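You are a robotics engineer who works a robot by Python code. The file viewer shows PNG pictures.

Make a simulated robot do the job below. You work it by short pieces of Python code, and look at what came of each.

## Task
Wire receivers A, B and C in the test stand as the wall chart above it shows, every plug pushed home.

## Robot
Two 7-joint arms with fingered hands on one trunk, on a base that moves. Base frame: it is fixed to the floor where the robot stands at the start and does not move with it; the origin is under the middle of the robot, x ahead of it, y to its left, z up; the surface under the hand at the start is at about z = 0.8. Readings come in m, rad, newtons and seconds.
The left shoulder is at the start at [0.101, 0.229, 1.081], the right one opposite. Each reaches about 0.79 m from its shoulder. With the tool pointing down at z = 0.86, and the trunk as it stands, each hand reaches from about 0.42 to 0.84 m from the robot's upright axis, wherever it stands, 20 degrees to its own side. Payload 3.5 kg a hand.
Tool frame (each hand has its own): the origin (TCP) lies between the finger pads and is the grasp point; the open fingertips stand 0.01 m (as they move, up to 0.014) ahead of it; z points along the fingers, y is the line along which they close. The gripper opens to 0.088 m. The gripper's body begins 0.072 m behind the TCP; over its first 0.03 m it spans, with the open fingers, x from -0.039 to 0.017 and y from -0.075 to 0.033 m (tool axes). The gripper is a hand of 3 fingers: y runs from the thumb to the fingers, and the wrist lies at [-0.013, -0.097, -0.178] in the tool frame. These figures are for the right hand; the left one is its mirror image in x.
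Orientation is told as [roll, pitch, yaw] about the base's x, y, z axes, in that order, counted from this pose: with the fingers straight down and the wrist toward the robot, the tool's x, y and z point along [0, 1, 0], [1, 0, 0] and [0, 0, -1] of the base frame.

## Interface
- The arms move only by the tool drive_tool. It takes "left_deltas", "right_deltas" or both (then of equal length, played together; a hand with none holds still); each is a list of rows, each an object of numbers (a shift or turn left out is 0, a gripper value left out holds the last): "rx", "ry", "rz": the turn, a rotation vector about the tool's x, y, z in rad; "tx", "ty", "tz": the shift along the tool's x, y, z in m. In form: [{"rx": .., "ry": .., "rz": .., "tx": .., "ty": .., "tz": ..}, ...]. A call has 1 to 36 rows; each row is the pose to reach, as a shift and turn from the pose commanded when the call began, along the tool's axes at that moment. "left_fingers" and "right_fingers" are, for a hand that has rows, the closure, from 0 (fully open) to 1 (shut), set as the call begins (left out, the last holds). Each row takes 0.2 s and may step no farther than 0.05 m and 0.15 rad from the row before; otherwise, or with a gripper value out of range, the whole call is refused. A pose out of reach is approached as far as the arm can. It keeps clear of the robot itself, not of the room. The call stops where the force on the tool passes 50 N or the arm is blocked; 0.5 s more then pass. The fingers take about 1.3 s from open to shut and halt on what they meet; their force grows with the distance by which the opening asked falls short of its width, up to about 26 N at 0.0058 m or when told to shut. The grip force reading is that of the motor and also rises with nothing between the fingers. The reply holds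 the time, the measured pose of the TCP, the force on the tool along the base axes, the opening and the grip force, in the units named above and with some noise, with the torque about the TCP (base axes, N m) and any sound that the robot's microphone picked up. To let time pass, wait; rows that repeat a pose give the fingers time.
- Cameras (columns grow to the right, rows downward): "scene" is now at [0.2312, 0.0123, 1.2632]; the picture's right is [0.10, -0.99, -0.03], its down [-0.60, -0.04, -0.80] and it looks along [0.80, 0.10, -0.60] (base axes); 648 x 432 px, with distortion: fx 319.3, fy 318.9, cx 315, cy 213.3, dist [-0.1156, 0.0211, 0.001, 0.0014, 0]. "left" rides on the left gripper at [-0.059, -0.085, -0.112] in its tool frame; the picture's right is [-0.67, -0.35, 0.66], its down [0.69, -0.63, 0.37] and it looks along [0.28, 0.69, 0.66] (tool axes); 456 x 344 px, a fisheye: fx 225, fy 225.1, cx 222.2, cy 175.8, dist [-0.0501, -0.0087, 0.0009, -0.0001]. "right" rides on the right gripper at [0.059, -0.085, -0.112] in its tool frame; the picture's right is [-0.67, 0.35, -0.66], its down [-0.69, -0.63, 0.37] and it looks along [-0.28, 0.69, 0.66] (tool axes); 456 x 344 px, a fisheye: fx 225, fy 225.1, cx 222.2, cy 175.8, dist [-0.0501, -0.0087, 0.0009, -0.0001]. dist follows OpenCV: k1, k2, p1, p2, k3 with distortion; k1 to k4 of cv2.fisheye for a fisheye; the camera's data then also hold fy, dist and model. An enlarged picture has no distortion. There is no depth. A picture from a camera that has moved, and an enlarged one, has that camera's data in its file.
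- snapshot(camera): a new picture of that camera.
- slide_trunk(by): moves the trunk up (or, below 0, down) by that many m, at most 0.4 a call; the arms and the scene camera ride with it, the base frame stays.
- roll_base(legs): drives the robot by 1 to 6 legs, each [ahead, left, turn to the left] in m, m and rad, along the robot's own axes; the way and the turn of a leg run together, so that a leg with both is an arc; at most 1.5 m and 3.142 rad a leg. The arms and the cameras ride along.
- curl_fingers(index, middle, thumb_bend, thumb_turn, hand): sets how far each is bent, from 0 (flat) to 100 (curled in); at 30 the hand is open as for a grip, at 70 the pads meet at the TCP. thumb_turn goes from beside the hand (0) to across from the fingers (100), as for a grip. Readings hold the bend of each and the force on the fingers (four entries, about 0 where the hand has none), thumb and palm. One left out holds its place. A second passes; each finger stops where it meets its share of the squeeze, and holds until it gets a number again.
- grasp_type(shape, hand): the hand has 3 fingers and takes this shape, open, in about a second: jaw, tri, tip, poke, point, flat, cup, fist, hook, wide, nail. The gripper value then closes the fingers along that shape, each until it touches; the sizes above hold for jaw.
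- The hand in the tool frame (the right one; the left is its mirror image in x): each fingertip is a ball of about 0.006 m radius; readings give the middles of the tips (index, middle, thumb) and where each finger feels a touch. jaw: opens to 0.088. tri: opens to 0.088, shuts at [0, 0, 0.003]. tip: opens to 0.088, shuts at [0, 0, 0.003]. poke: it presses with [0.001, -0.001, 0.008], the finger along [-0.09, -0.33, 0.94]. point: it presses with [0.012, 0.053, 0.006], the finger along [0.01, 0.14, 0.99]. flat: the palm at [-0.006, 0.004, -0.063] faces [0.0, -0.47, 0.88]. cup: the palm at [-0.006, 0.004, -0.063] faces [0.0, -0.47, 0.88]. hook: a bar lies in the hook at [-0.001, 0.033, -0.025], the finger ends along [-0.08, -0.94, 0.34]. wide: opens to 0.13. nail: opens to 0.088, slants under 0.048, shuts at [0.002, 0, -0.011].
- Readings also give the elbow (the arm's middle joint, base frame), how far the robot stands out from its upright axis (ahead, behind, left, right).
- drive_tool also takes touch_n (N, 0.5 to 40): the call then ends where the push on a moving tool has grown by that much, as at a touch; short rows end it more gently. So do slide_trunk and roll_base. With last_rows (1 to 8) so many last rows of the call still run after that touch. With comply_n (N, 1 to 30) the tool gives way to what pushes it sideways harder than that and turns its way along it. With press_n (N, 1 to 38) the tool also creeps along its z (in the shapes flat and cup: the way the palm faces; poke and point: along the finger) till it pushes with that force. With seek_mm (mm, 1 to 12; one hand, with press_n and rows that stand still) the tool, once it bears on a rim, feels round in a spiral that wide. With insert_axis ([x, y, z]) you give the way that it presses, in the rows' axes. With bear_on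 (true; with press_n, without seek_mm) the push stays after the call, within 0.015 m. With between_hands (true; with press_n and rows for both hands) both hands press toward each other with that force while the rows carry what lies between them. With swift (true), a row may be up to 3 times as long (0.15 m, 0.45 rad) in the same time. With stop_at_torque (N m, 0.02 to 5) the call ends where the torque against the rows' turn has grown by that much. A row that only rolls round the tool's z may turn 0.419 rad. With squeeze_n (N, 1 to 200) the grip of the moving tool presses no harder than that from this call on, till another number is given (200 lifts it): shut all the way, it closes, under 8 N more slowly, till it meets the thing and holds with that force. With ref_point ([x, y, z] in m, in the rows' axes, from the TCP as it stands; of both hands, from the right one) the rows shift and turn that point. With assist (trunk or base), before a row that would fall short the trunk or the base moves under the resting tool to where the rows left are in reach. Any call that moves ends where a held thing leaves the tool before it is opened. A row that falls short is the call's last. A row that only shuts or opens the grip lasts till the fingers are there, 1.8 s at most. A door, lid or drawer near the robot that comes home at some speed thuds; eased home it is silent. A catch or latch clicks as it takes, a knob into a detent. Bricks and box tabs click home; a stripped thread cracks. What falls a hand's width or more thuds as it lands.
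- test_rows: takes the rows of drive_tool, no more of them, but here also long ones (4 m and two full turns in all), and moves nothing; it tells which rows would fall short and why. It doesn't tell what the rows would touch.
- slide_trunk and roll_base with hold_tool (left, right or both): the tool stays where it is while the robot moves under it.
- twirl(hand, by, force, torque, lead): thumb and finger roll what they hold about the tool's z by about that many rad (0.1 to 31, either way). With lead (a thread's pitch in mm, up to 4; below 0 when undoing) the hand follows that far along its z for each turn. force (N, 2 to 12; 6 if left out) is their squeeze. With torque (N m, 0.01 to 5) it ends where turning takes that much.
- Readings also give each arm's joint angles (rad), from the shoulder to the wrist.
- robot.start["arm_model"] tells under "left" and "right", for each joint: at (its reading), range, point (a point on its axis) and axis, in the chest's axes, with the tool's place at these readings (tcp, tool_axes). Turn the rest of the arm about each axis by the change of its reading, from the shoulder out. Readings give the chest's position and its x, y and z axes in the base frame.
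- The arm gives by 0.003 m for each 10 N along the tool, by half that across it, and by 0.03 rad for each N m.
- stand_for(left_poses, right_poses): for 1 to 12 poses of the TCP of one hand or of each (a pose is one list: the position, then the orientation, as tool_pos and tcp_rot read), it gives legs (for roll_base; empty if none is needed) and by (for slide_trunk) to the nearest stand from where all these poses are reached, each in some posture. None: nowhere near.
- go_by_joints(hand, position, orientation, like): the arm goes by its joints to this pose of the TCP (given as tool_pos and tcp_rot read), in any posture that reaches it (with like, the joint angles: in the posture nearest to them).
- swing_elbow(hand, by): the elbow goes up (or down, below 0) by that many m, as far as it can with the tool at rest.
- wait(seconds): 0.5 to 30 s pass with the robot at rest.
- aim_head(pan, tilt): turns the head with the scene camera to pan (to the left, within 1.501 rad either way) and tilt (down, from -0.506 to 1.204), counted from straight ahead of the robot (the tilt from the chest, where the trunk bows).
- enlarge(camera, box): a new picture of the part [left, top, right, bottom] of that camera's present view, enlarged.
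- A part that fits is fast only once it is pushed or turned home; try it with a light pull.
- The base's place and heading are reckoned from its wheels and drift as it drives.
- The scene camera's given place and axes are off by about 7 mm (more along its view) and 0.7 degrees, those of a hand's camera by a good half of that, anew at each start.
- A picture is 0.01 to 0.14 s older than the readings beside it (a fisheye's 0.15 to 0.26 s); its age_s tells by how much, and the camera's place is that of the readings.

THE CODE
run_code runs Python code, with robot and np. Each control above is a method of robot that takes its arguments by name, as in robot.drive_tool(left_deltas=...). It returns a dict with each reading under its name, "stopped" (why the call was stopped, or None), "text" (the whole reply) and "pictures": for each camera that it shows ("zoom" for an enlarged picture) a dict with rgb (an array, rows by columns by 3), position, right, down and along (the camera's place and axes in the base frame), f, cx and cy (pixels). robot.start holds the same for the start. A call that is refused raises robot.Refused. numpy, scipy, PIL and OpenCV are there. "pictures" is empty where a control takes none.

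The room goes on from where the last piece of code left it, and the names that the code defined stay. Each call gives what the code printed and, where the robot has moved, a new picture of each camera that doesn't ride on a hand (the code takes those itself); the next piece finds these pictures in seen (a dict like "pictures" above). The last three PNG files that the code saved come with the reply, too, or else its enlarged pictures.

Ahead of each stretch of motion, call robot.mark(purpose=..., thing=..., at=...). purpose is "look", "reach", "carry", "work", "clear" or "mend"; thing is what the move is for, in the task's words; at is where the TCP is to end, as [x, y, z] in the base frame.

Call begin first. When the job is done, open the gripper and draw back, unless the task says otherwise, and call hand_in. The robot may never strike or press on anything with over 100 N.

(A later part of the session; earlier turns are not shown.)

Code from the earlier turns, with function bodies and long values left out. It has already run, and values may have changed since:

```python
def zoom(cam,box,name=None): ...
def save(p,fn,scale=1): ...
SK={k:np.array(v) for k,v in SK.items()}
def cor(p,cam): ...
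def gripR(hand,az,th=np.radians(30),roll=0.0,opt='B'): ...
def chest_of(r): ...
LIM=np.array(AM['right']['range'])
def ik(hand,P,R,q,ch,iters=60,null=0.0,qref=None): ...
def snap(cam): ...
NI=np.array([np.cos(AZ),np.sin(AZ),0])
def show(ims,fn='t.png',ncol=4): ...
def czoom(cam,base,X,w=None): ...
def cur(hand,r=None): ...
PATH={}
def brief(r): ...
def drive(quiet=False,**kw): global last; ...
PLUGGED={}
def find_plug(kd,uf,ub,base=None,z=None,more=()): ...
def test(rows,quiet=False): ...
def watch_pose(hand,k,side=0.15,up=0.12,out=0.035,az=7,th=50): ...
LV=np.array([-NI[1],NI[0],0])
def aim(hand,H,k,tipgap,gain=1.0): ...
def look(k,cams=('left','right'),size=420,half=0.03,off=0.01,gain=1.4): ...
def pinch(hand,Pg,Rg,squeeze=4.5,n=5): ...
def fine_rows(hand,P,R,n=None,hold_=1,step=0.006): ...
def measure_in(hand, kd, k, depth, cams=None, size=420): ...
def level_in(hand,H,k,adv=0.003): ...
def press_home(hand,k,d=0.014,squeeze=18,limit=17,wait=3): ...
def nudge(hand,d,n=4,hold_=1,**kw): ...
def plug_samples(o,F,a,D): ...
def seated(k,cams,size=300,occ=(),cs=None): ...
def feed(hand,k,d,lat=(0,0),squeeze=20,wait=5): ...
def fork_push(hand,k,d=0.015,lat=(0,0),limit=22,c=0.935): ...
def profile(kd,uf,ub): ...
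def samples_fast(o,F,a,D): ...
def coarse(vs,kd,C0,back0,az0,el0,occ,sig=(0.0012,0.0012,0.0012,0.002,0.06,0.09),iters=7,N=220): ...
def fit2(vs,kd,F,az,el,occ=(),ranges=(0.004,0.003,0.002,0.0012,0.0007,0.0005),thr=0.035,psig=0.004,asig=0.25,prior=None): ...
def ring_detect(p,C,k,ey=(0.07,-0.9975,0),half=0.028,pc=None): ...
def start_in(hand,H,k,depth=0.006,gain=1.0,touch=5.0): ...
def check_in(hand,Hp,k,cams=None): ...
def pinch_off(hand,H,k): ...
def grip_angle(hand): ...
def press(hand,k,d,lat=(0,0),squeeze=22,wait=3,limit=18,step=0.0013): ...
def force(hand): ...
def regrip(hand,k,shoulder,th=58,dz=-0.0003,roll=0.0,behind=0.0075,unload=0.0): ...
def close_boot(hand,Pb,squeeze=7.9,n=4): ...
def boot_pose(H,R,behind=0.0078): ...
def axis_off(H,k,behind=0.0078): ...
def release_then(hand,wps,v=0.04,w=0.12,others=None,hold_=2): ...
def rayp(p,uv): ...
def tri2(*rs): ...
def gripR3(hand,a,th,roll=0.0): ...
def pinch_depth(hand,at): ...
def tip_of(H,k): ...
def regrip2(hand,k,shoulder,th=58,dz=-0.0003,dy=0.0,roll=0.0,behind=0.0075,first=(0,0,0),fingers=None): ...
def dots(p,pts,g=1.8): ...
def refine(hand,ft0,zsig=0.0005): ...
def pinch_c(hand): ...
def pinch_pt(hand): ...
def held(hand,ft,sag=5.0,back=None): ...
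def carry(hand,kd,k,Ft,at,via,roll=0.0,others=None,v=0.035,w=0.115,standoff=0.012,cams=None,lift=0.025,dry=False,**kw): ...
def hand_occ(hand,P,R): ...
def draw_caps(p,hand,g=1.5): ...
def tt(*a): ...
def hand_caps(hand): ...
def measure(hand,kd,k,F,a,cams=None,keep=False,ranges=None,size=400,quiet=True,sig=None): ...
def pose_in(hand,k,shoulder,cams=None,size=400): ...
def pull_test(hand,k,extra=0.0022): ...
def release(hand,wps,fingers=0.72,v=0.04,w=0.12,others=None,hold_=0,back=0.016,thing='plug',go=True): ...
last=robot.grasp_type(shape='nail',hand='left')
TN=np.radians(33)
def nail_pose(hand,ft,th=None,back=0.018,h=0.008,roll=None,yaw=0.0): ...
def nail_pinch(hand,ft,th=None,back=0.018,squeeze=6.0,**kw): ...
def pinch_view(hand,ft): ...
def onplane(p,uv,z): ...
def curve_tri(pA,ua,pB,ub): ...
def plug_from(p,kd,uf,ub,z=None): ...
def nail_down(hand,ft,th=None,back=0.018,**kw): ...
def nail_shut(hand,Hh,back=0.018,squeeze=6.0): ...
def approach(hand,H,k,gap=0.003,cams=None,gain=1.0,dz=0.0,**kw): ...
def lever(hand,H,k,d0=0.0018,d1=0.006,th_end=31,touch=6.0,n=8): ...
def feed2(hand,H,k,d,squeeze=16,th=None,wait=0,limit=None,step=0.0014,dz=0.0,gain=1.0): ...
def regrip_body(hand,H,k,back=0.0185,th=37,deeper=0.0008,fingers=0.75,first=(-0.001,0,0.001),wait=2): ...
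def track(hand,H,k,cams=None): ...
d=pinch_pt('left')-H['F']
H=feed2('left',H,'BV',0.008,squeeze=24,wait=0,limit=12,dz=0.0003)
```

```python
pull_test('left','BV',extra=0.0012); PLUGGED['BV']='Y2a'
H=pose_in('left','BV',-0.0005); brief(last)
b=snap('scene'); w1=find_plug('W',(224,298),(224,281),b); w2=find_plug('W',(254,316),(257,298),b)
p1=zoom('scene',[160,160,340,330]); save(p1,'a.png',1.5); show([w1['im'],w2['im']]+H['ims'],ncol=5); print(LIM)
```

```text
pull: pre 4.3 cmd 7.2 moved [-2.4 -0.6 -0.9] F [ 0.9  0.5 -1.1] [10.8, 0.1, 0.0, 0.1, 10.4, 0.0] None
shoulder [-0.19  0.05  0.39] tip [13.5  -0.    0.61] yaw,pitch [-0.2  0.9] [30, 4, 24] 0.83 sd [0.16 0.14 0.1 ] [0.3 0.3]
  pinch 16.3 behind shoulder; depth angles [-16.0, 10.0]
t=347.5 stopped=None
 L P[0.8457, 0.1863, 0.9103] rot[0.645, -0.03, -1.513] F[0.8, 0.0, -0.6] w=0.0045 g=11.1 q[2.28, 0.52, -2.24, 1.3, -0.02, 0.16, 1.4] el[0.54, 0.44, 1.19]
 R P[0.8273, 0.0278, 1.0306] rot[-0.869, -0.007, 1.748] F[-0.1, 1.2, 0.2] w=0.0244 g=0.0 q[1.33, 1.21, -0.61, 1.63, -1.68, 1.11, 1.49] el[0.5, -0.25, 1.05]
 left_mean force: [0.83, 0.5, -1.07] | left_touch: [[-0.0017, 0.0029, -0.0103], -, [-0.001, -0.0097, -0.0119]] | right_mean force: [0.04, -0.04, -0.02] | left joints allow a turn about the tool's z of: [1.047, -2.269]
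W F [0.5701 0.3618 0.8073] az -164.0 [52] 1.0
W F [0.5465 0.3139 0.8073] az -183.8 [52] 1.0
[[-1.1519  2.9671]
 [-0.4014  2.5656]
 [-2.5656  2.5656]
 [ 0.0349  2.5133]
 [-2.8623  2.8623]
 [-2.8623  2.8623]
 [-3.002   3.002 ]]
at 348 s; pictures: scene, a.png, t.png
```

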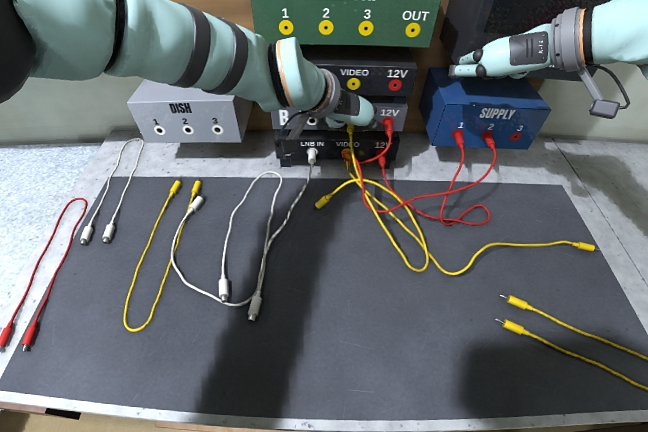

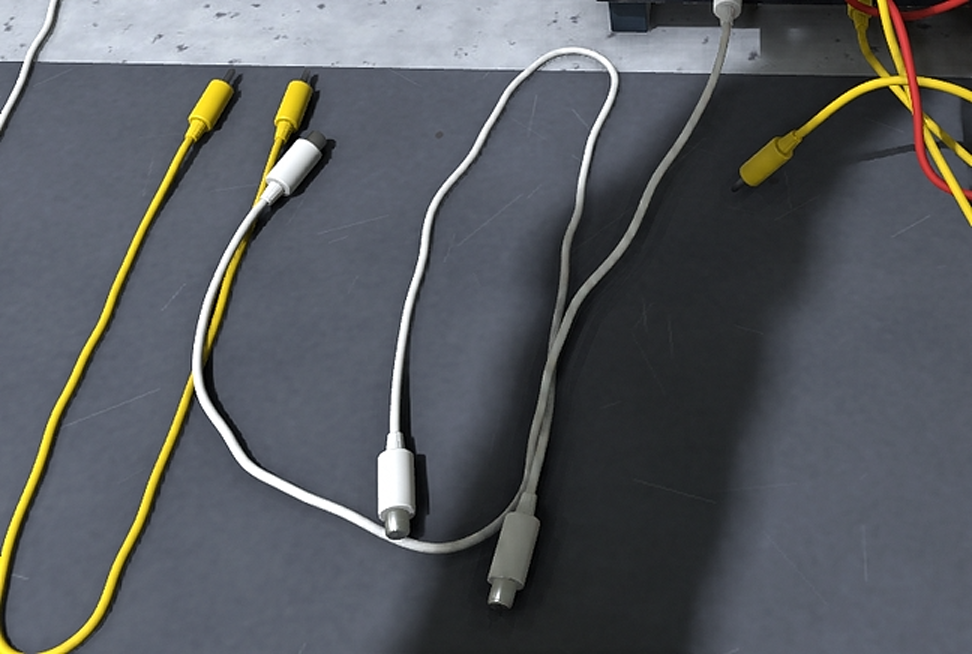

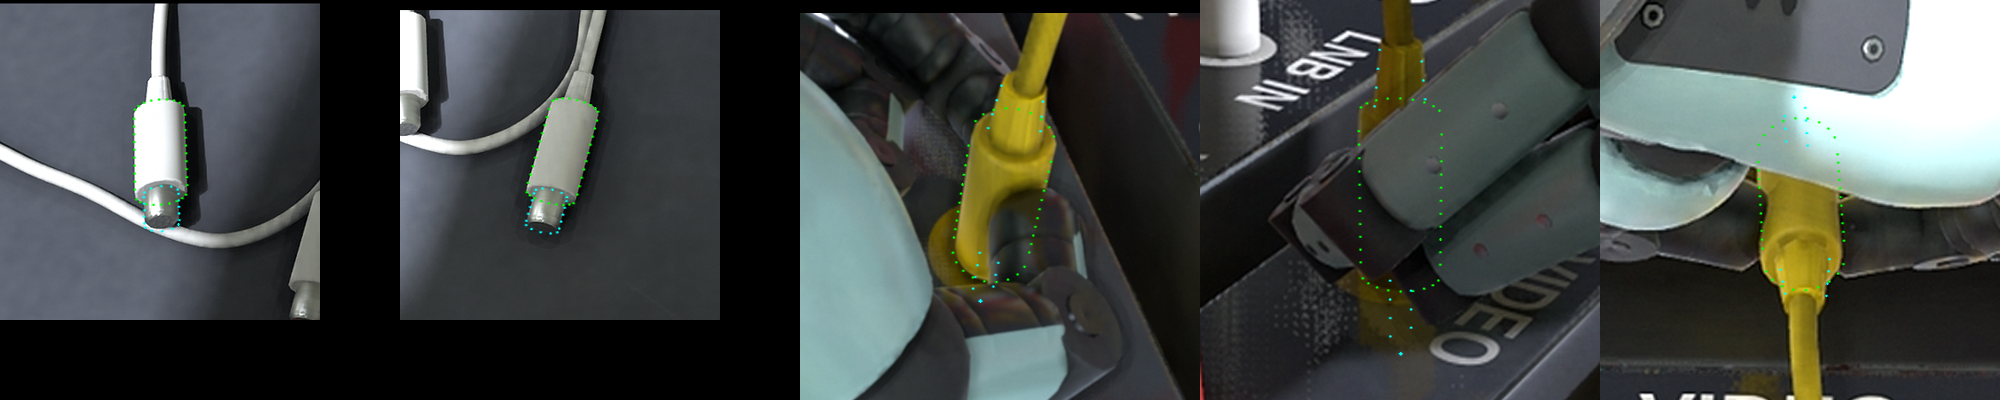

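```python
def sim_path(hand,PR,q=None,ch=None):
    q=np.array(q if q is not None else last[hand+'_joint angles']); ch=ch or chest_of(last); out=[]
    for P,R in zip(*PR):
        q,e,Jp=ik(hand,P,R,q,ch,30,null=0.002); out.append(np.r_[q,e*1e3,Jp[3]])
    return np.array(out)
Pg,Rg=nail_pose('left',w1)
wps=[(np.array([0.775,0.215,0.965]),gripR('left',np.radians(-15),np.radians(36))),
     (np.array([0.66,0.33,0.93]),gripR('left',np.radians(-90),TN)),
     (Pg+[0,0,0.05],gripR('left',w1['az']+0.15,TN)),(Pg+[0,0,0.022],Rg)]
Pw,Rw=watch_pose('right','BL',side=0.17,up=0.11)
rows=release('left',wps,w=0.135,hold_=2); print(test(rows)); print(robot.test_rows(**rows)['text'][:600])
np.set_printoptions(linewidth=200,suppress=True); print(np.round(sim_path('left',PATH['left'])[::3],2))
```

```text
{'left_deltas': 29} every row is in reach
True
every row is in reach
left fingertips at the last pose, as now bent (base frame): [[0.586, 0.373, 0.829], [0.601, 0.368, 0.868], [0.591, 0.355, 0.831]]
[[ 2.3   0.55 -2.24  1.35 -0.02  0.14  1.42  0.    0.54  0.44  1.2 ]
 [ 2.33  0.8  -2.11  1.54 -0.23  0.44  1.16  0.    0.51  0.51  1.23]
 [ 2.2   0.96 -1.96  1.55 -0.42  0.88  0.74  0.    0.51  0.56  1.2 ]
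 [ 2.11  0.99 -1.89  1.45 -0.61  1.36  0.3   0.    0.51  0.57  1.18]
 [ 2.06  0.95 -1.89  1.36 -0.85  1.79 -0.15  0.    0.52  0.57  1.17]
 [ 2.06  0.89 -1.92  1.36 -1.1   2.07 -0.57  0.    0.53  0.55  1.16]
 [ 2.08  0.85 -1.97  1.46 -1.32  2.18 -0.89  0.    0.53  0.54  1.16]
 [ 2.08  0.75 -2.01  1.55 -1.51  2.18 -1.12  0.    0.54  0.51  1.16]
 [ 2.05  0.62 -2.06  1.53 -1.64  2.15 -1.25  0.    0.55  0.48  1.14]]
at 348 s; pictures: scene
```

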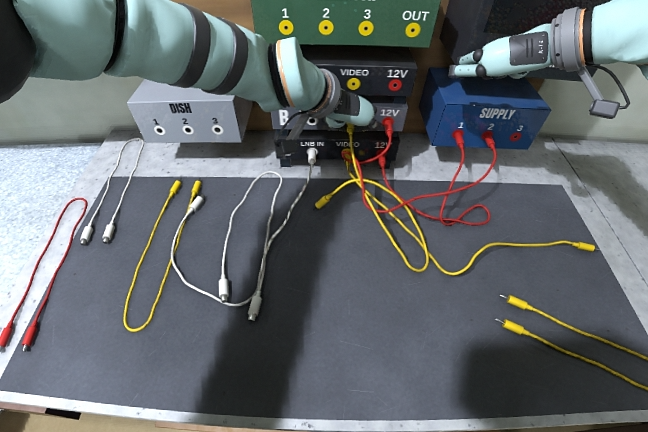

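```python
SPH=[((0,0.0,-0.07),0.028),((0,0.03,-0.05),0.018),((0,-0.035,-0.05),0.016),((-0.008,-0.025,-0.095),0.032),((-0.01,-0.06,-0.13),0.04),((-0.013,-0.097,-0.178),0.052),((0.062,-0.092,-0.118),0.021),((0,0.028,-0.018),0.009),((0,-0.033,-0.017),0.009)]
def clearance(hand,PR=None,skip=(),quiet=False,q=None):
    PR=PR or PATH[hand]; m=np.array([1 if hand=='right' else -1,1,1.]); sim=sim_path(hand,PR,q=q); best={}
    def note(key,d,i,j):
        if key not in best or d<best[key][0]: best[key]=(round(float(d),3),i,j)
    for i,(P,R) in enumerate(zip(*PR)):
        S=[(P+R@(m*np.array(c)),r) for c,r in SPH]; W=S[5][0]; E=sim[i,8:11]
        S+=[(W+(E-W)*f,0.045+0.015*f) for f in (0.25,0.5,0.75,1.0)]
        for j,(X,r) in enumerate(S):
            note('table',X[2]-r-0.8,i,j)
            if -0.4<X[1]<0.6+r: note('panel',-(X-SK['BV'])@NI-r,i,j)
            for k in PLUGGED:
                if k in skip: continue
                s=np.clip((SK[k]-X)@NI,0,0.036); note('plug',np.linalg.norm(SK[k]-NI*s-X)-r-0.007,i,(j,k))
    if not quiet: print(hand,'clear',best,'ik err %.1f'%sim[:,7].max(),'q end',np.round(sim[-1,:7],2))
    return best
clearance('left',skip=('BV',))
robot.mark(purpose='reach',thing='white plug for receiver B LNB IN',at=(Pg+[0,0,0.022]).tolist())
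r=drive(**rows,left_fingers=0.72); print(r['left_fingertips'])
ft2,ims=refine('left',w1,0.0004); ims+=seated('BV',['right','scene'])+seated('BR',['right','scene']); show(ims,ncol=6)
```

```text
left clear {'table': (0.026, 24, 8), 'panel': (0.02, 0, 8), 'plug': (0.022, 0, (7, 'BR'))} ik err 0.0 q end [ 2.05  0.62 -2.06  1.53 -1.64  2.15 -1.25]
t=354.6 stopped=None
 L P[0.5786, 0.3674, 0.8228] rot[0.575, -0.034, 1.852] F[0.3, 0.0, -1.0] w=0.0254 g=0.1 q[2.13, 0.61, -2.15, 1.57, -1.52, 2.07, -1.23] el[0.55, 0.47, 1.16]
 R P[0.8271, 0.028, 1.0307] rot[-0.869, -0.007, 1.748] F[0.3, 0.5, -1.1] w=0.0244 g=0.0 q[1.33, 1.21, -0.61, 1.63, -1.68, 1.12, 1.49] el[0.5, -0.25, 1.05]
 left_mean force: [0.27, 0.33, -0.36] | right_mean force: [0.16, -0.01, -0.07] | left joints allow a turn about the tool's z of: [2.443, -3.665]
[[-0.0011, 0.0174, -0.0096], [0.0067, -0.0033, -0.0405], [-0.0018, -0.019, -0.0115]]
hand cam: dF [ 2.  -0.6  0.9] daz -2.4 [52] 0.94
BV shoulder [-0.23  0.53 -0.08] tip [13.47  0.46  0.05] yaw,pitch [-0.3  0.6] [50, 40] 0.93 sd [0.12 0.08 0.07] [0.2 0.2]
BR shoulder [-1.21  0.12 -0.22] tip [ 8.27 -0.12  0.34] yaw,pitch [-1.5  3.4] [46, 42] 0.93 sd [0.11 0.06 0.07] [0.2 0.2]
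at 355 s; pictures: scene, t.png
```

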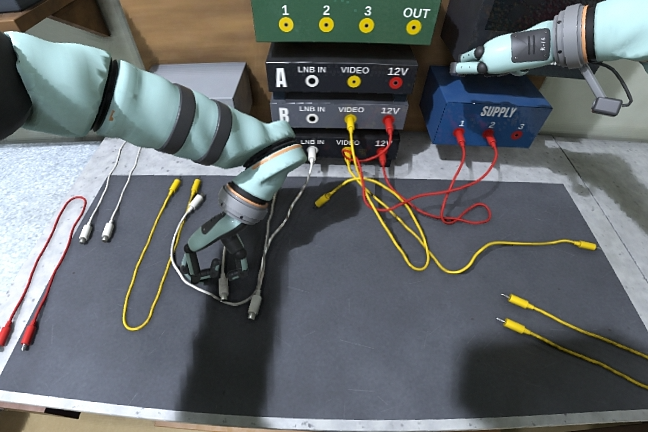

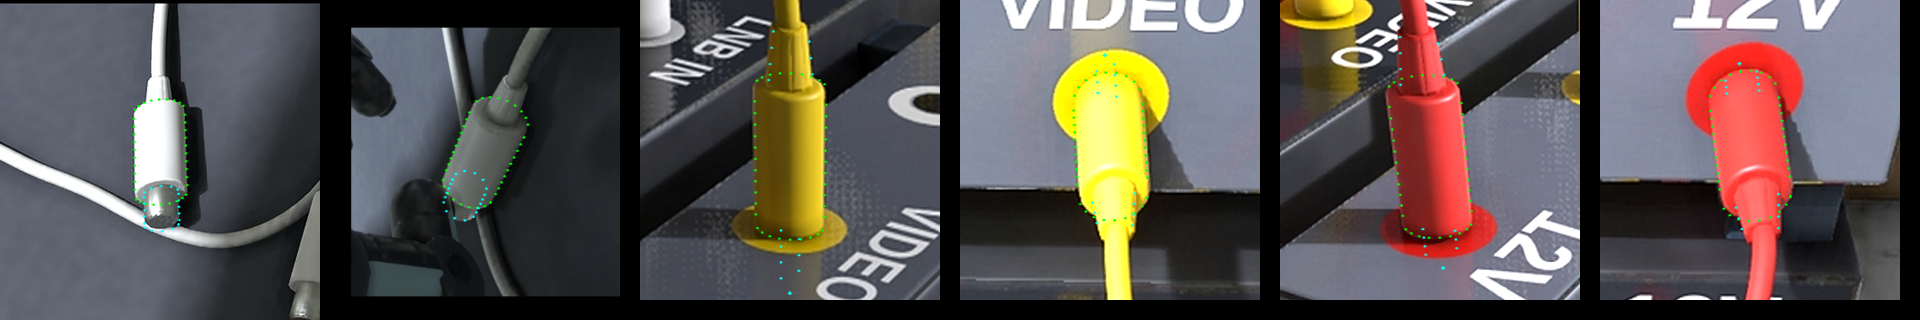

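```python
Hh=nail_down('left',ft2,back=0.018)
ims=[Hh['im']]
if Hh['ez']<0.0035 and abs(Hh['back']-0.018)<0.005 and abs(Hh['lat'])<0.005:
    r=nail_shut('left',Hh,back=0.018,squeeze=7); Ft,at=held('left',Hh,sag=3); ims.append(pinch_view('left',Hh))
show(ims)
```

```text
down touch z err -1.5 [0.0, 0.1, 0.0, 0.0, 0.5, 0.1] [None, None, [-0.0062, -0.015, -0.0057]]
plug: back 17.7 left -0.9 daz -1.6 [48] 0.98 ez -1.5
shut None [-0.5 -1.2  0.2] [[-0.0034, 0.0095, -0.0112], [0.0062, -0.0019, -0.0479], [-0.002, -0.0125, -0.0114]] [6.4, 0.1, 0.1, 0.0, 6.2, 0.0] [[-0.0037, 0.0053, -0.009], None, [-0.0035, -0.009, -0.0108]] centre z 0.8071
pinch 18.8 mm behind the shoulder, tilt 30
at 359 s; pictures: scene, t.png
```

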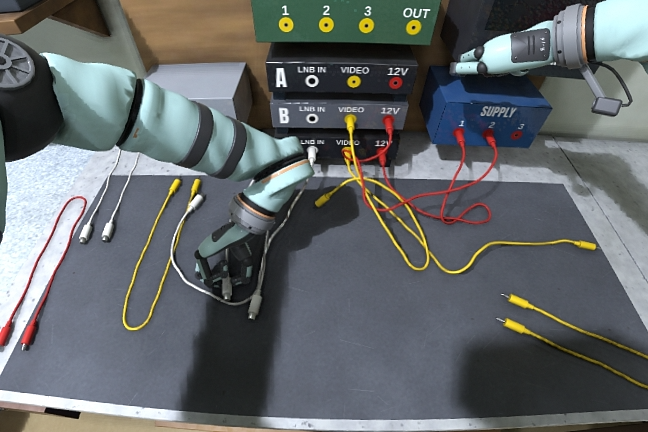

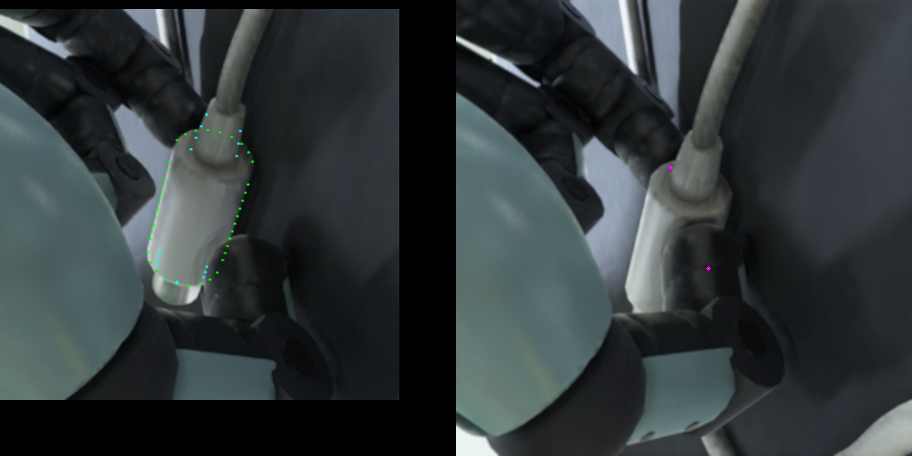

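```python
via=[(np.array([0.615,0.36,0.865]),gripR('left',np.radians(-135),TN)),(np.array([0.675,0.315,0.90]),gripR('left',np.radians(-75),TN)),(np.array([0.76,0.265,0.915]),gripR('left',np.radians(-18),TN))]
carry('left','W','BL',Ft,at,via,lift=0.022,w=0.125,dry=True); c=clearance('left')
if c['panel'][0]>0.004 and c['plug'][0]>0.005:
    H=carry('left','W','BL',Ft,at,via,lift=0.022,w=0.125)
    if H: show(H['ims'])
```

```text
{'left_deltas': 29} every row is in reach
left clear {'table': (0.016, 0, 8), 'panel': (0.03, 9, 5), 'plug': (0.021, 26, (7, 'BV'))} ik err 0.0 q end [ 2.19  0.78 -2.05  1.43 -0.74  0.38  1.85]
t=365.5 stopped=None
 L P[0.8191, 0.2509, 0.9119] rot[0.517, 0.001, -1.522] F[-0.6, -0.2, 0.1] w=0.0083 g=3.2 q[2.3, 0.71, -2.24, 1.43, -0.24, 0.33, 1.49] el[0.53, 0.49, 1.21]
 R P[0.8271, 0.0281, 1.0307] rot[-0.867, -0.006, 1.749] F[-0.4, 0.2, -0.3] w=0.0244 g=0.1 q[1.33, 1.21, -0.61, 1.63, -1.68, 1.12, 1.49] el[0.5, -0.25, 1.05]
 left_mean force: [0.09, -0.05, -0.38] | left_touch: [[-0.0038, 0.0052, -0.0099], -, [-0.0026, -0.0081, -0.0106]] | right_mean force: [0.01, 0.07, -0.11] | left joints allow a turn about the tool's z of: [1.571, -2.269]
[[-0.003, 0.0089, -0.0094], [0.0072, -0.0024, -0.047], [-0.0028, -0.0142, -0.0102]] [3.2, 0.0, 0.0, 0.0, 3.0, 0.0]
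shoulder [-18.9   -1.02   3.09] tip [-10.09  -1.04   4.95] yaw,pitch [-0.1 12. ] [35, 18, 35] 0.91 sd [0.08 0.05 0.07] [0.2 0.2]
depth angles [-4.0, -4.0]
at 366 s; pictures: scene, t.png
```

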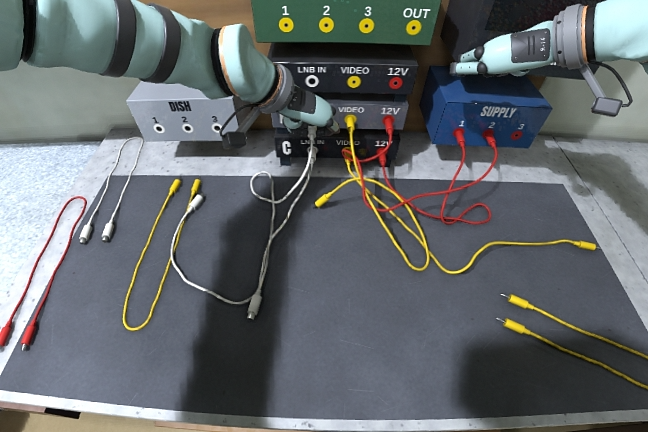

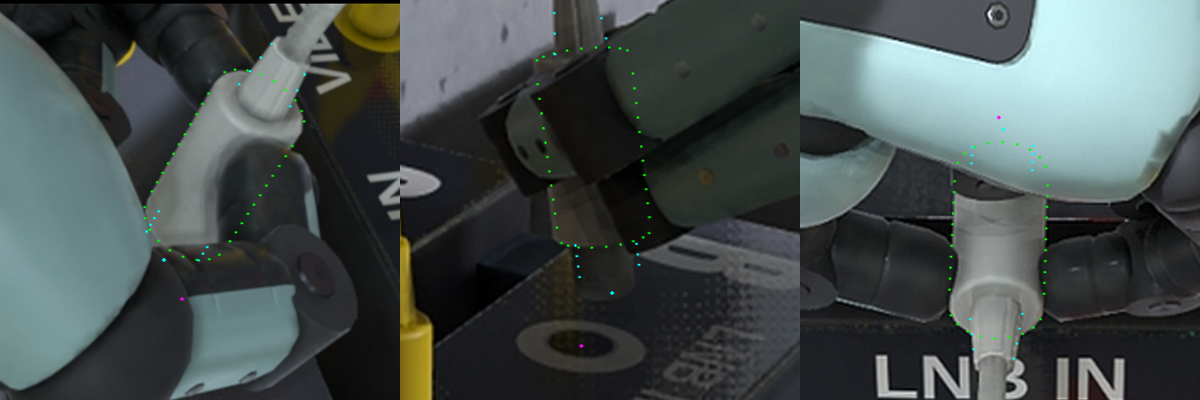

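```python
H=approach('left',H,'BL',gap=0.003,gain=0.65,dz=-0.0005); show(H['ims'])
```

```text
approach err [-0.9 -0.5 -1.3] None [ 2.26  0.67 -2.23  1.28 -0.25  0.56  1.46] [3.0, 0.1, 0.1, 0.0, 2.9, 0.0]
shoulder [-12.6    1.05  -1.14] tip [-3.64  1.05 -0.3 ] yaw,pitch [0.  5.3] [29, 22, 37] 0.97 sd [0.08 0.04 0.07] [0.2 0.2]
  back 20.5 depth angles [-10.0, -9.0]
at 367 s; pictures: scene, t.png
```

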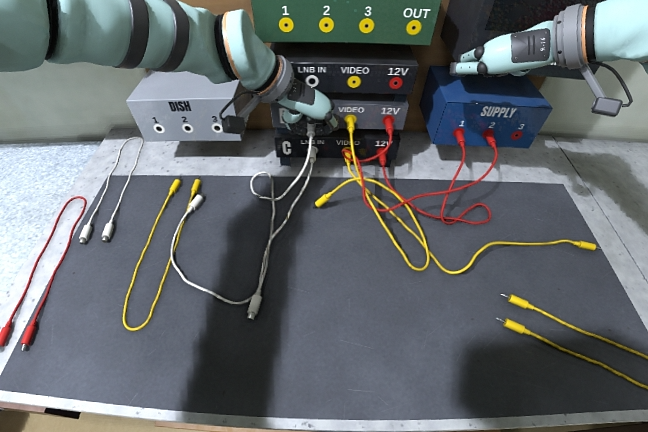

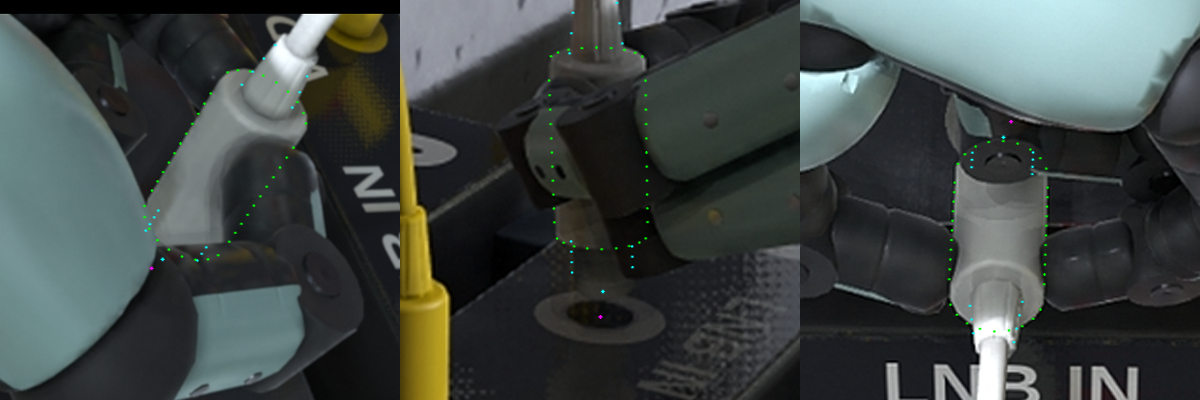

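```python
Hp=start_in('left',H,'BL',depth=0.005)
H=check_in('left',Hp,'BL'); print(pinch_depth('left',cur('left')[1].T@H['a']),(H['F']-pinch_pt('left'))@H['a']); show(H['ims'])
```

```text
start_in moved [ 8.1 -0.4  1.8] wanted [ 8.6 -1.   3. ] None F [-3.4  0.7 -0.3] [5.9, 0.0, 0.0, 0.1, 5.9, 0.0] None
shoulder [-6.85  0.16  0.23] tip [2.15 0.11 0.47] yaw,pitch [-0.3  1.5] [31, 18, 33] 0.88 sd [0.08 0.05 0.08] [0.2 0.2]
[14.0, 20.0] 0.01882753552476522
at 369 s; pictures: scene, t.png
```

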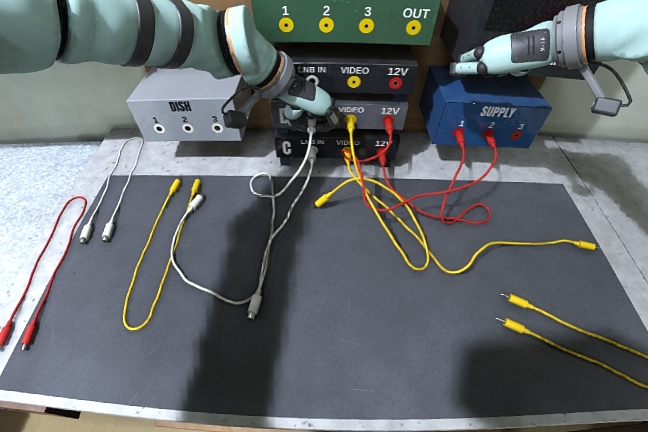

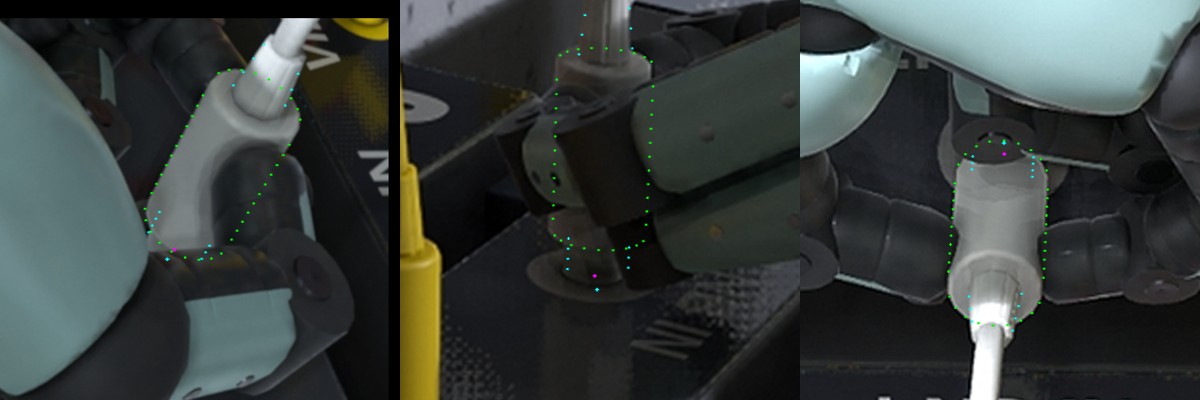

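```python
H=feed2('left',H,'BL',0.005,squeeze=17,th=27,wait=1,dz=-0.0006); print(last.get('left_touch'),last['left_fingertips']); show(H['ims'])
```

```text
feed: lat [-0.3  0.3] moved [ 1.9  0.8 -1.2] None F [-8.9 -0.3 -1.8] [15.7, 0.0, 0.0, 0.0, 16.3, 0.0]  None
shoulder [-4.79  0.07 -0.25] tip [ 4.21  0.01 -0.13] yaw,pitch [-0.4  0.8] [29, 20, 38] 0.95 sd [0.08 0.04 0.05] [0.2 0.2]
  pinch 19.0 behind shoulder; depth angles [-4.0, 26.0]
[[-0.0047, 0.0049, -0.0093], None, [-0.0036, -0.0078, -0.0089]] [[-0.0055, 0.0075, -0.0095], [0.0073, -0.0019, -0.0493], [-0.0038, -0.0122, -0.0114]]
at 371 s; pictures: scene, t.png
```

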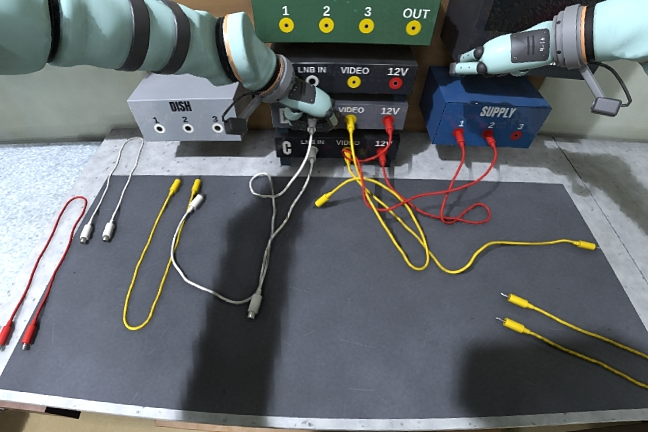

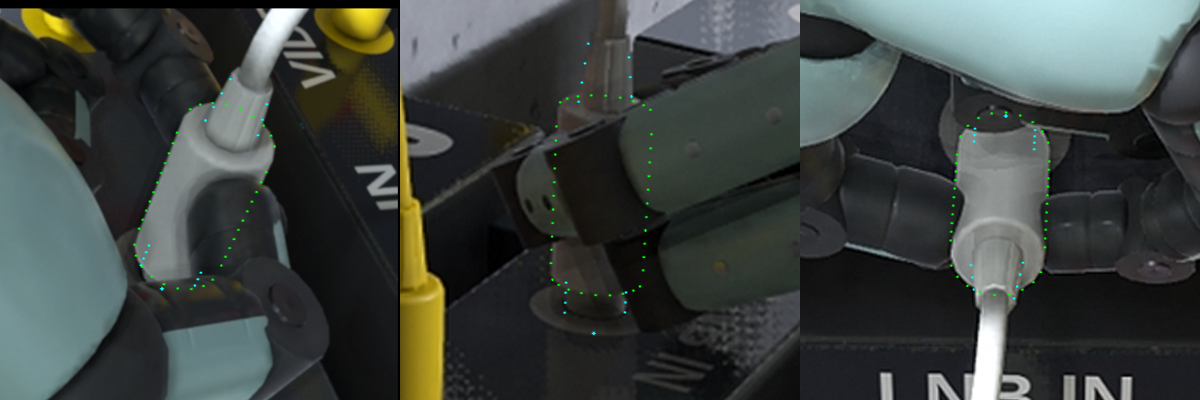

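```python
H=feed2('left',H,'BL',0.0075,squeeze=24,wait=0,limit=13); print(last.get('left_touch'),last['left_fingertips']); ims=H['ims']
if H['snap'] and (H['F']-SK['BL'])@NI>-0.0008:
    pull_test('left','BL',extra=0.0018); H=pose_in('left','BL',-0.0005); ims=ims+H['ims']; PLUGGED['BL']='W3a'
show(ims,ncol=3)
```

```text
feed: lat [-0.2  0.5] moved [ 6.3 -1.1  1.4] None F [-16.9  -0.8  -5.2] [23.5, 0.1, 0.0, 0.0, 23.7, 0.0] SNAP snap
shoulder [-0.37 -0.16  0.33] tip [8.61 0.38 0.25] yaw,pitch [ 3.5 -0.5] [34, 17, 37] 0.97 sd [0.08 0.04 0.07] [0.1 0.2]
  pinch 17.1 behind shoulder; depth angles [14.0, 4.0]
[[-0.0007, 0.0048, -0.0081], None, [-0.0032, -0.0086, -0.0108]] [[-0.0027, 0.0091, -0.0103], [0.0073, -0.0019, -0.0493], [-0.0038, -0.0122, -0.0114]]
pull: pre 5.1 cmd 8.9 moved [-2.1 -0.1 -1.1] F [ 1.9 -0.8 -2. ] [20.9, 0.0, 0.0, 0.0, 20.2, 0.0] None
shoulder [-0.35 -0.05  0.18] tip [8.65 0.23 0.24] yaw,pitch [1.8 0.4] [34, 15, 34] 0.94 sd [0.08 0.04 0.07] [0.2 0.2]
  pinch 18.3 behind shoulder; depth angles [19.0, 20.0]
at 374 s; pictures: scene, t.png
```

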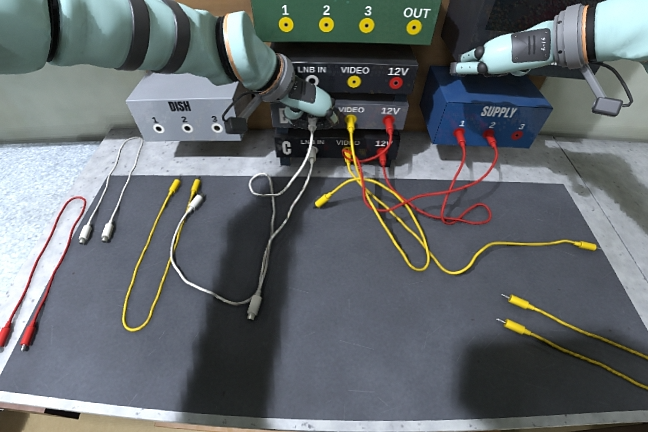

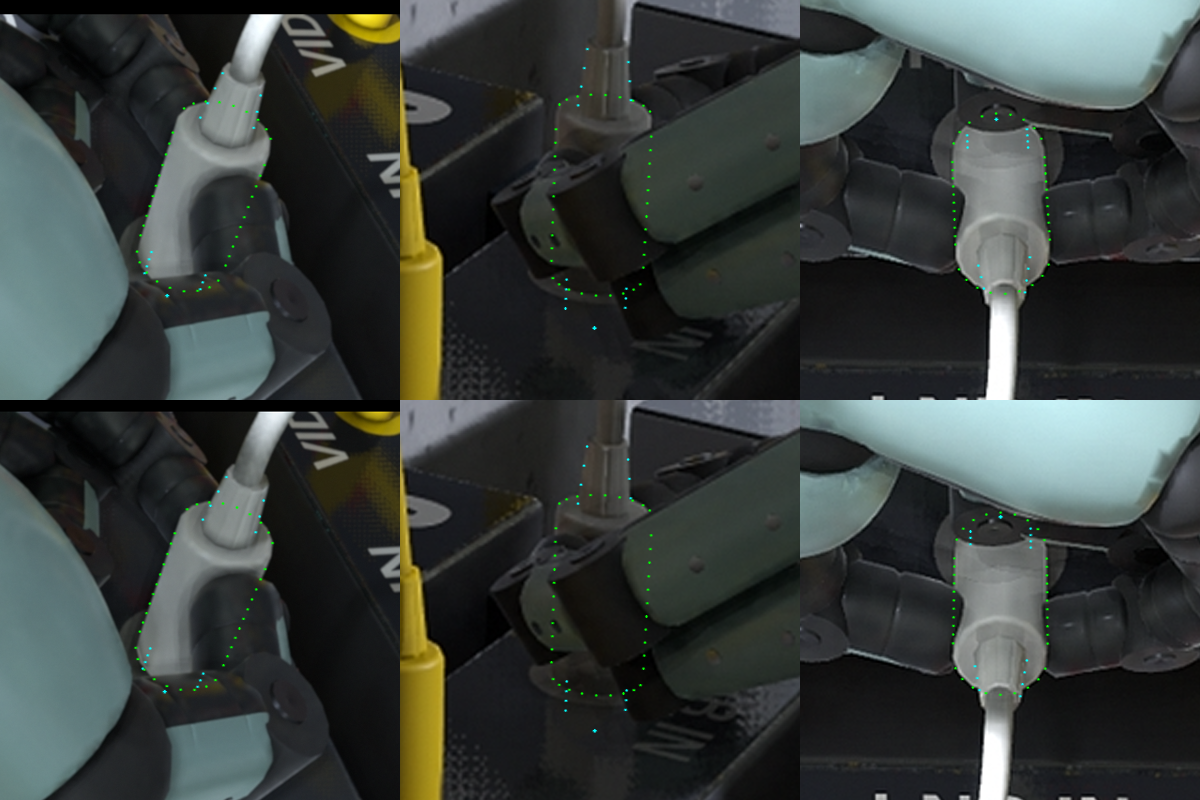

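```python
ims=seated('BR',['right','scene'])+seated('BR',['scene'])+seated('P2',['right','scene'])+seated('P1',['right','scene'])+seated('CR',['right','scene'])
show(ims,ncol=5)
b=snap('scene'); p1=zoom('scene',[0,130,240,370]); save(p1,'a.png',1.5)
```

```text
BR shoulder [-1.18  0.12 -0.4 ] tip [ 8.31 -0.12  0.11] yaw,pitch [-1.4  3.1] [46, 42] 0.92 sd [0.12 0.07 0.08] [0.2 0.2]
BR shoulder [-2.5   0.19 -0.07] tip [ 6.99 -0.19  0.12] yaw,pitch [-2.3  1.1] [40] 0.95 sd [0.8  0.09 0.19] [0.5 1.5]
P2 shoulder [-0.27 -0.03 -0.27] tip [ 9.22 -0.14 -0.05] yaw,pitch [-0.7  1.3] [44, 42] 1.0 sd [0.18 0.06 0.1 ] [0.2 0.3]
P1 shoulder [-1.03  0.16 -0.34] tip [ 8.44 -0.18  0.32] yaw,pitch [-2.1  4. ] [46, 42] 1.0 sd [0.13 0.04 0.08] [0.1 0.3]
CR shoulder [-0.55  0.55 -0.15] tip [8.92 0.36 0.62] yaw,pitch [-1.1  4.6] [48, 41] 0.99 sd [0.12 0.06 0.08] [0.2 0.3]
at 374 s; pictures: t.png, a.png
```

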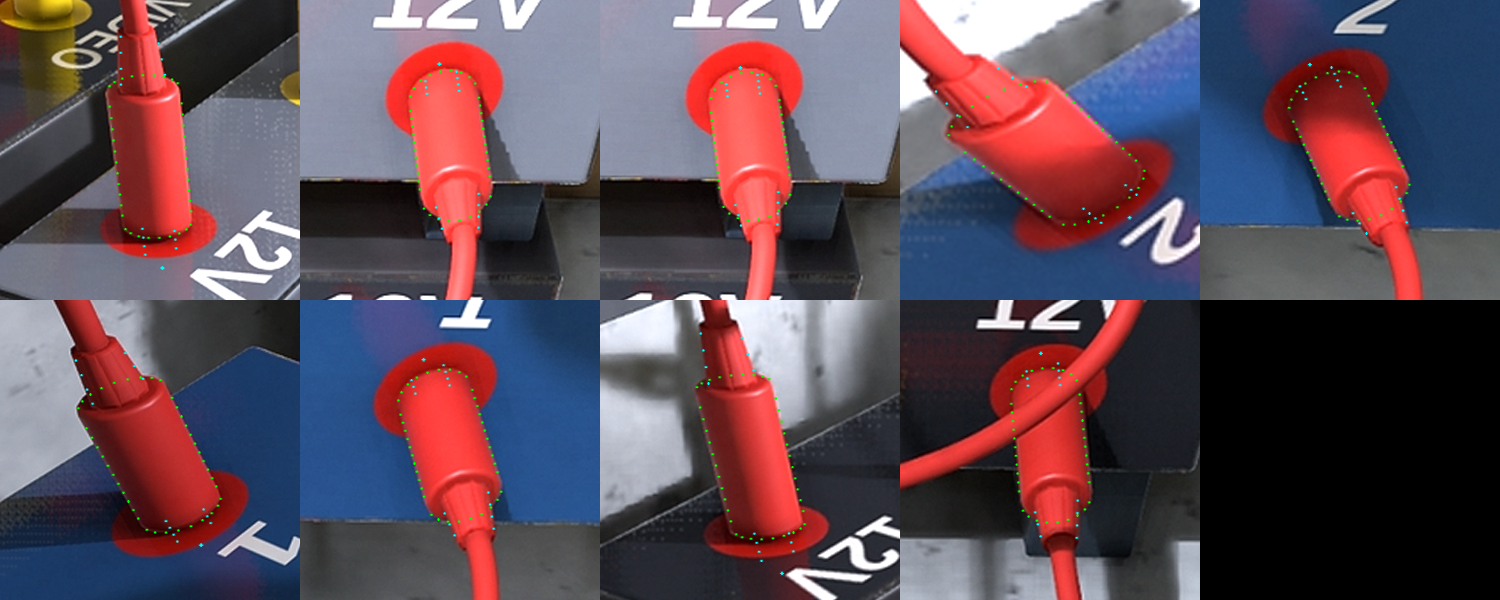

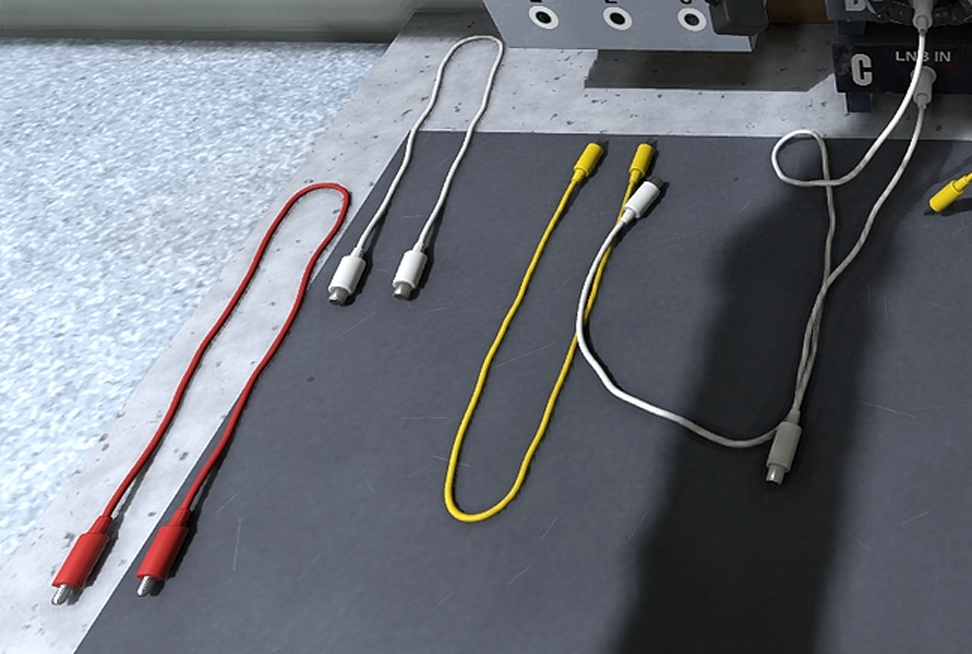

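```python
w1=find_plug('W',(100,241),(104,229),b); w2=find_plug('W',(84,243),(89,231),b)
print('spacing',(w2['F']-w1['F'])@np.cross([0,0,1.],w1['a']))
TW=np.radians(31); Pg,Rg=nail_pose('left',w1,th=TW)
wps=[(np.array([0.765,0.29,0.975]),gripR('left',np.radians(-15),np.radians(33))),
     (np.array([0.665,0.46,0.94]),gripR('left',np.radians(-90),TW)),
     (Pg+[-0.008,-0.005,0.05],gripR('left',w1['az']+0.15,TW)),(Pg+[0,0,0.022],Rg)]
rows=release('left',wps,w=0.135,hold_=2); print(test(rows)); clearance('left',skip=('BL',))
clearance('left',PR=([Pg],[Rg]),q=sim_path('left',PATH['left'])[-1,:7])
show([w1['im'],w2['im']])
```

```text
W F [0.653  0.5974 0.8073] az -169.6 [52] 1.0
W F [0.6453 0.6389 0.8073] az -169.6 [52] 1.0
spacing -0.04221083778826639
{'left_deltas': 30} every row is in reach
True
left clear {'table': (0.026, 25, 8), 'panel': (-0.001, 18, 5), 'plug': (0.023, 0, (7, 'BV'))} ik err 0.0 q end [ 1.95  0.94 -2.18  1.24 -2.07  2.18 -1.89]
left clear {'table': (0.004, 0, 8), 'panel': (0.022, 0, 6), 'plug': (0.21, 0, (5, 'BL'))} ik err 0.0 q end [ 1.89  0.93 -2.16  1.22 -2.08  2.15 -1.86]
at 374 s; pictures: scene, t.png
```

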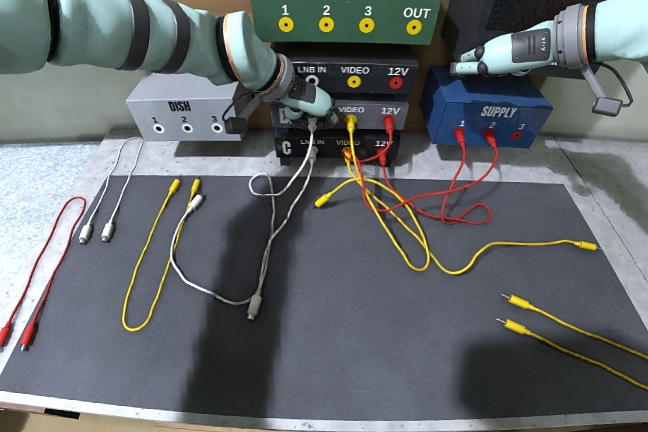

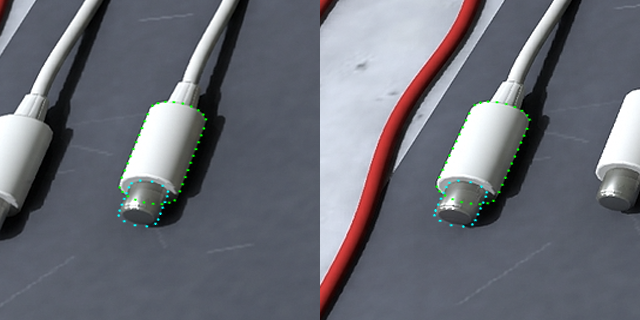

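```python
p1=cor(zoom('scene',[0,0,260,173]),'scene'); vr=snap('right'); pr=czoom('right',vr,np.array([0.85,0.7,1.05]),130)
show([np.clip(p1['rgb']*1.4,0,255).astype(np.uint8),np.clip(pr['rgb']*1.5,0,255).astype(np.uint8),vr['rgb']])
```

```text
at 374 s; pictures: t.png
```

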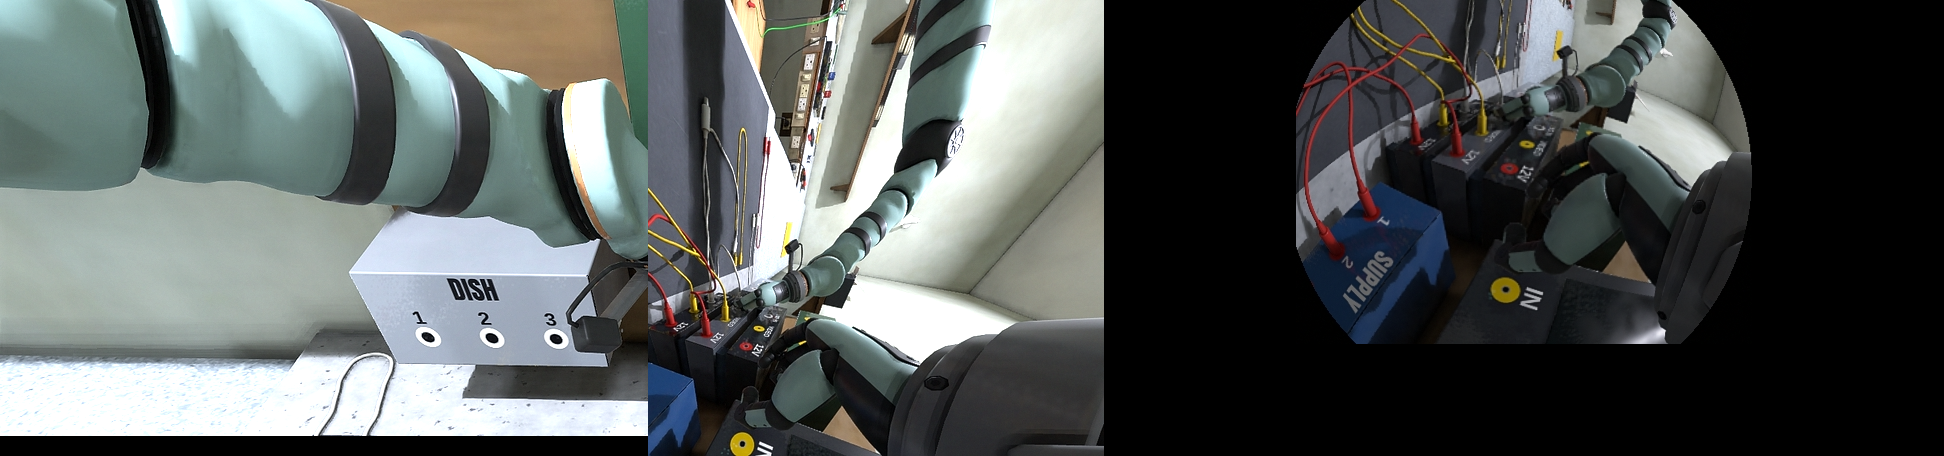

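```python
lw=np.cross([0,0,1.],w1['a'])
wps=[(np.array([0.755,0.29,0.975]),gripR('left',np.radians(-15),np.radians(33))),
     (np.array([0.635,0.46,0.94]),gripR('left',np.radians(-90),TW)),
     (Pg+[-0.018,-0.008,0.055],gripR('left',w1['az']+0.2,TW)),(Pg+lw*0.003+[0,0,0.022],Rg)]
rows=release('left',wps,w=0.135,hold_=2); ok=test(rows); c=clearance('left',skip=('BL',))
if ok and c['panel'][0]>0.01:
    robot.mark(purpose='reach',thing='white plug for receiver A LNB IN',at=(Pg+[0,0,0.022]).tolist())
    r=drive(**rows,left_fingers=0.73); print(r['left_fingertips'])
    ft2,ims=refine('left',w1,0.0004); ims+=seated('BL',['right','scene']); show(ims,ncol=6)
```

```text
{'left_deltas': 30} every row is in reach
left clear {'table': (0.026, 25, 8), 'panel': (0.018, 19, 5), 'plug': (0.023, 0, (7, 'BV'))} ik err 0.0 q end [ 1.95  0.94 -2.19  1.24 -2.07  2.18 -1.89]
t=380.3 stopped=None
 L P[0.6646, 0.5982, 0.8212] rot[0.542, -0.032, 1.751] F[0.7, 0.0, -0.4] w=0.0239 g=0.0 q[2.0, 0.93, -2.26, 1.26, -1.99, 2.13, -1.86] el[0.52, 0.57, 1.13]
 R P[0.8268, 0.0285, 1.0297] rot[-0.867, -0.004, 1.749] F[0.5, 0.0, -0.1] w=0.0244 g=0.0 q[1.34, 1.22, -0.61, 1.63, -1.68, 1.12, 1.49] el[0.5, -0.25, 1.05]
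 left_mean force: [0.24, 0.41, -0.2] | right_mean force: [-0.28, 0.24, 0.14] | left joints allow a turn about the tool's z of: [1.571, -0.698]
[[-0.0014, 0.0183, -0.0102], [0.0071, -0.0029, -0.0398], [-0.0022, -0.0181, -0.012]]
hand cam: dF [ 4.2 -1.6 -1. ] daz 0.1 [50] 1.0
BL shoulder [-0.32 -0.06 -0.08] tip [ 8.67  0.18 -0.11] yaw,pitch [ 1.5 -0.2] [43, 37] 0.97 sd [0.12 0.07 0.08] [0.2 0.2]
at 380 s; pictures: scene, t.png
```

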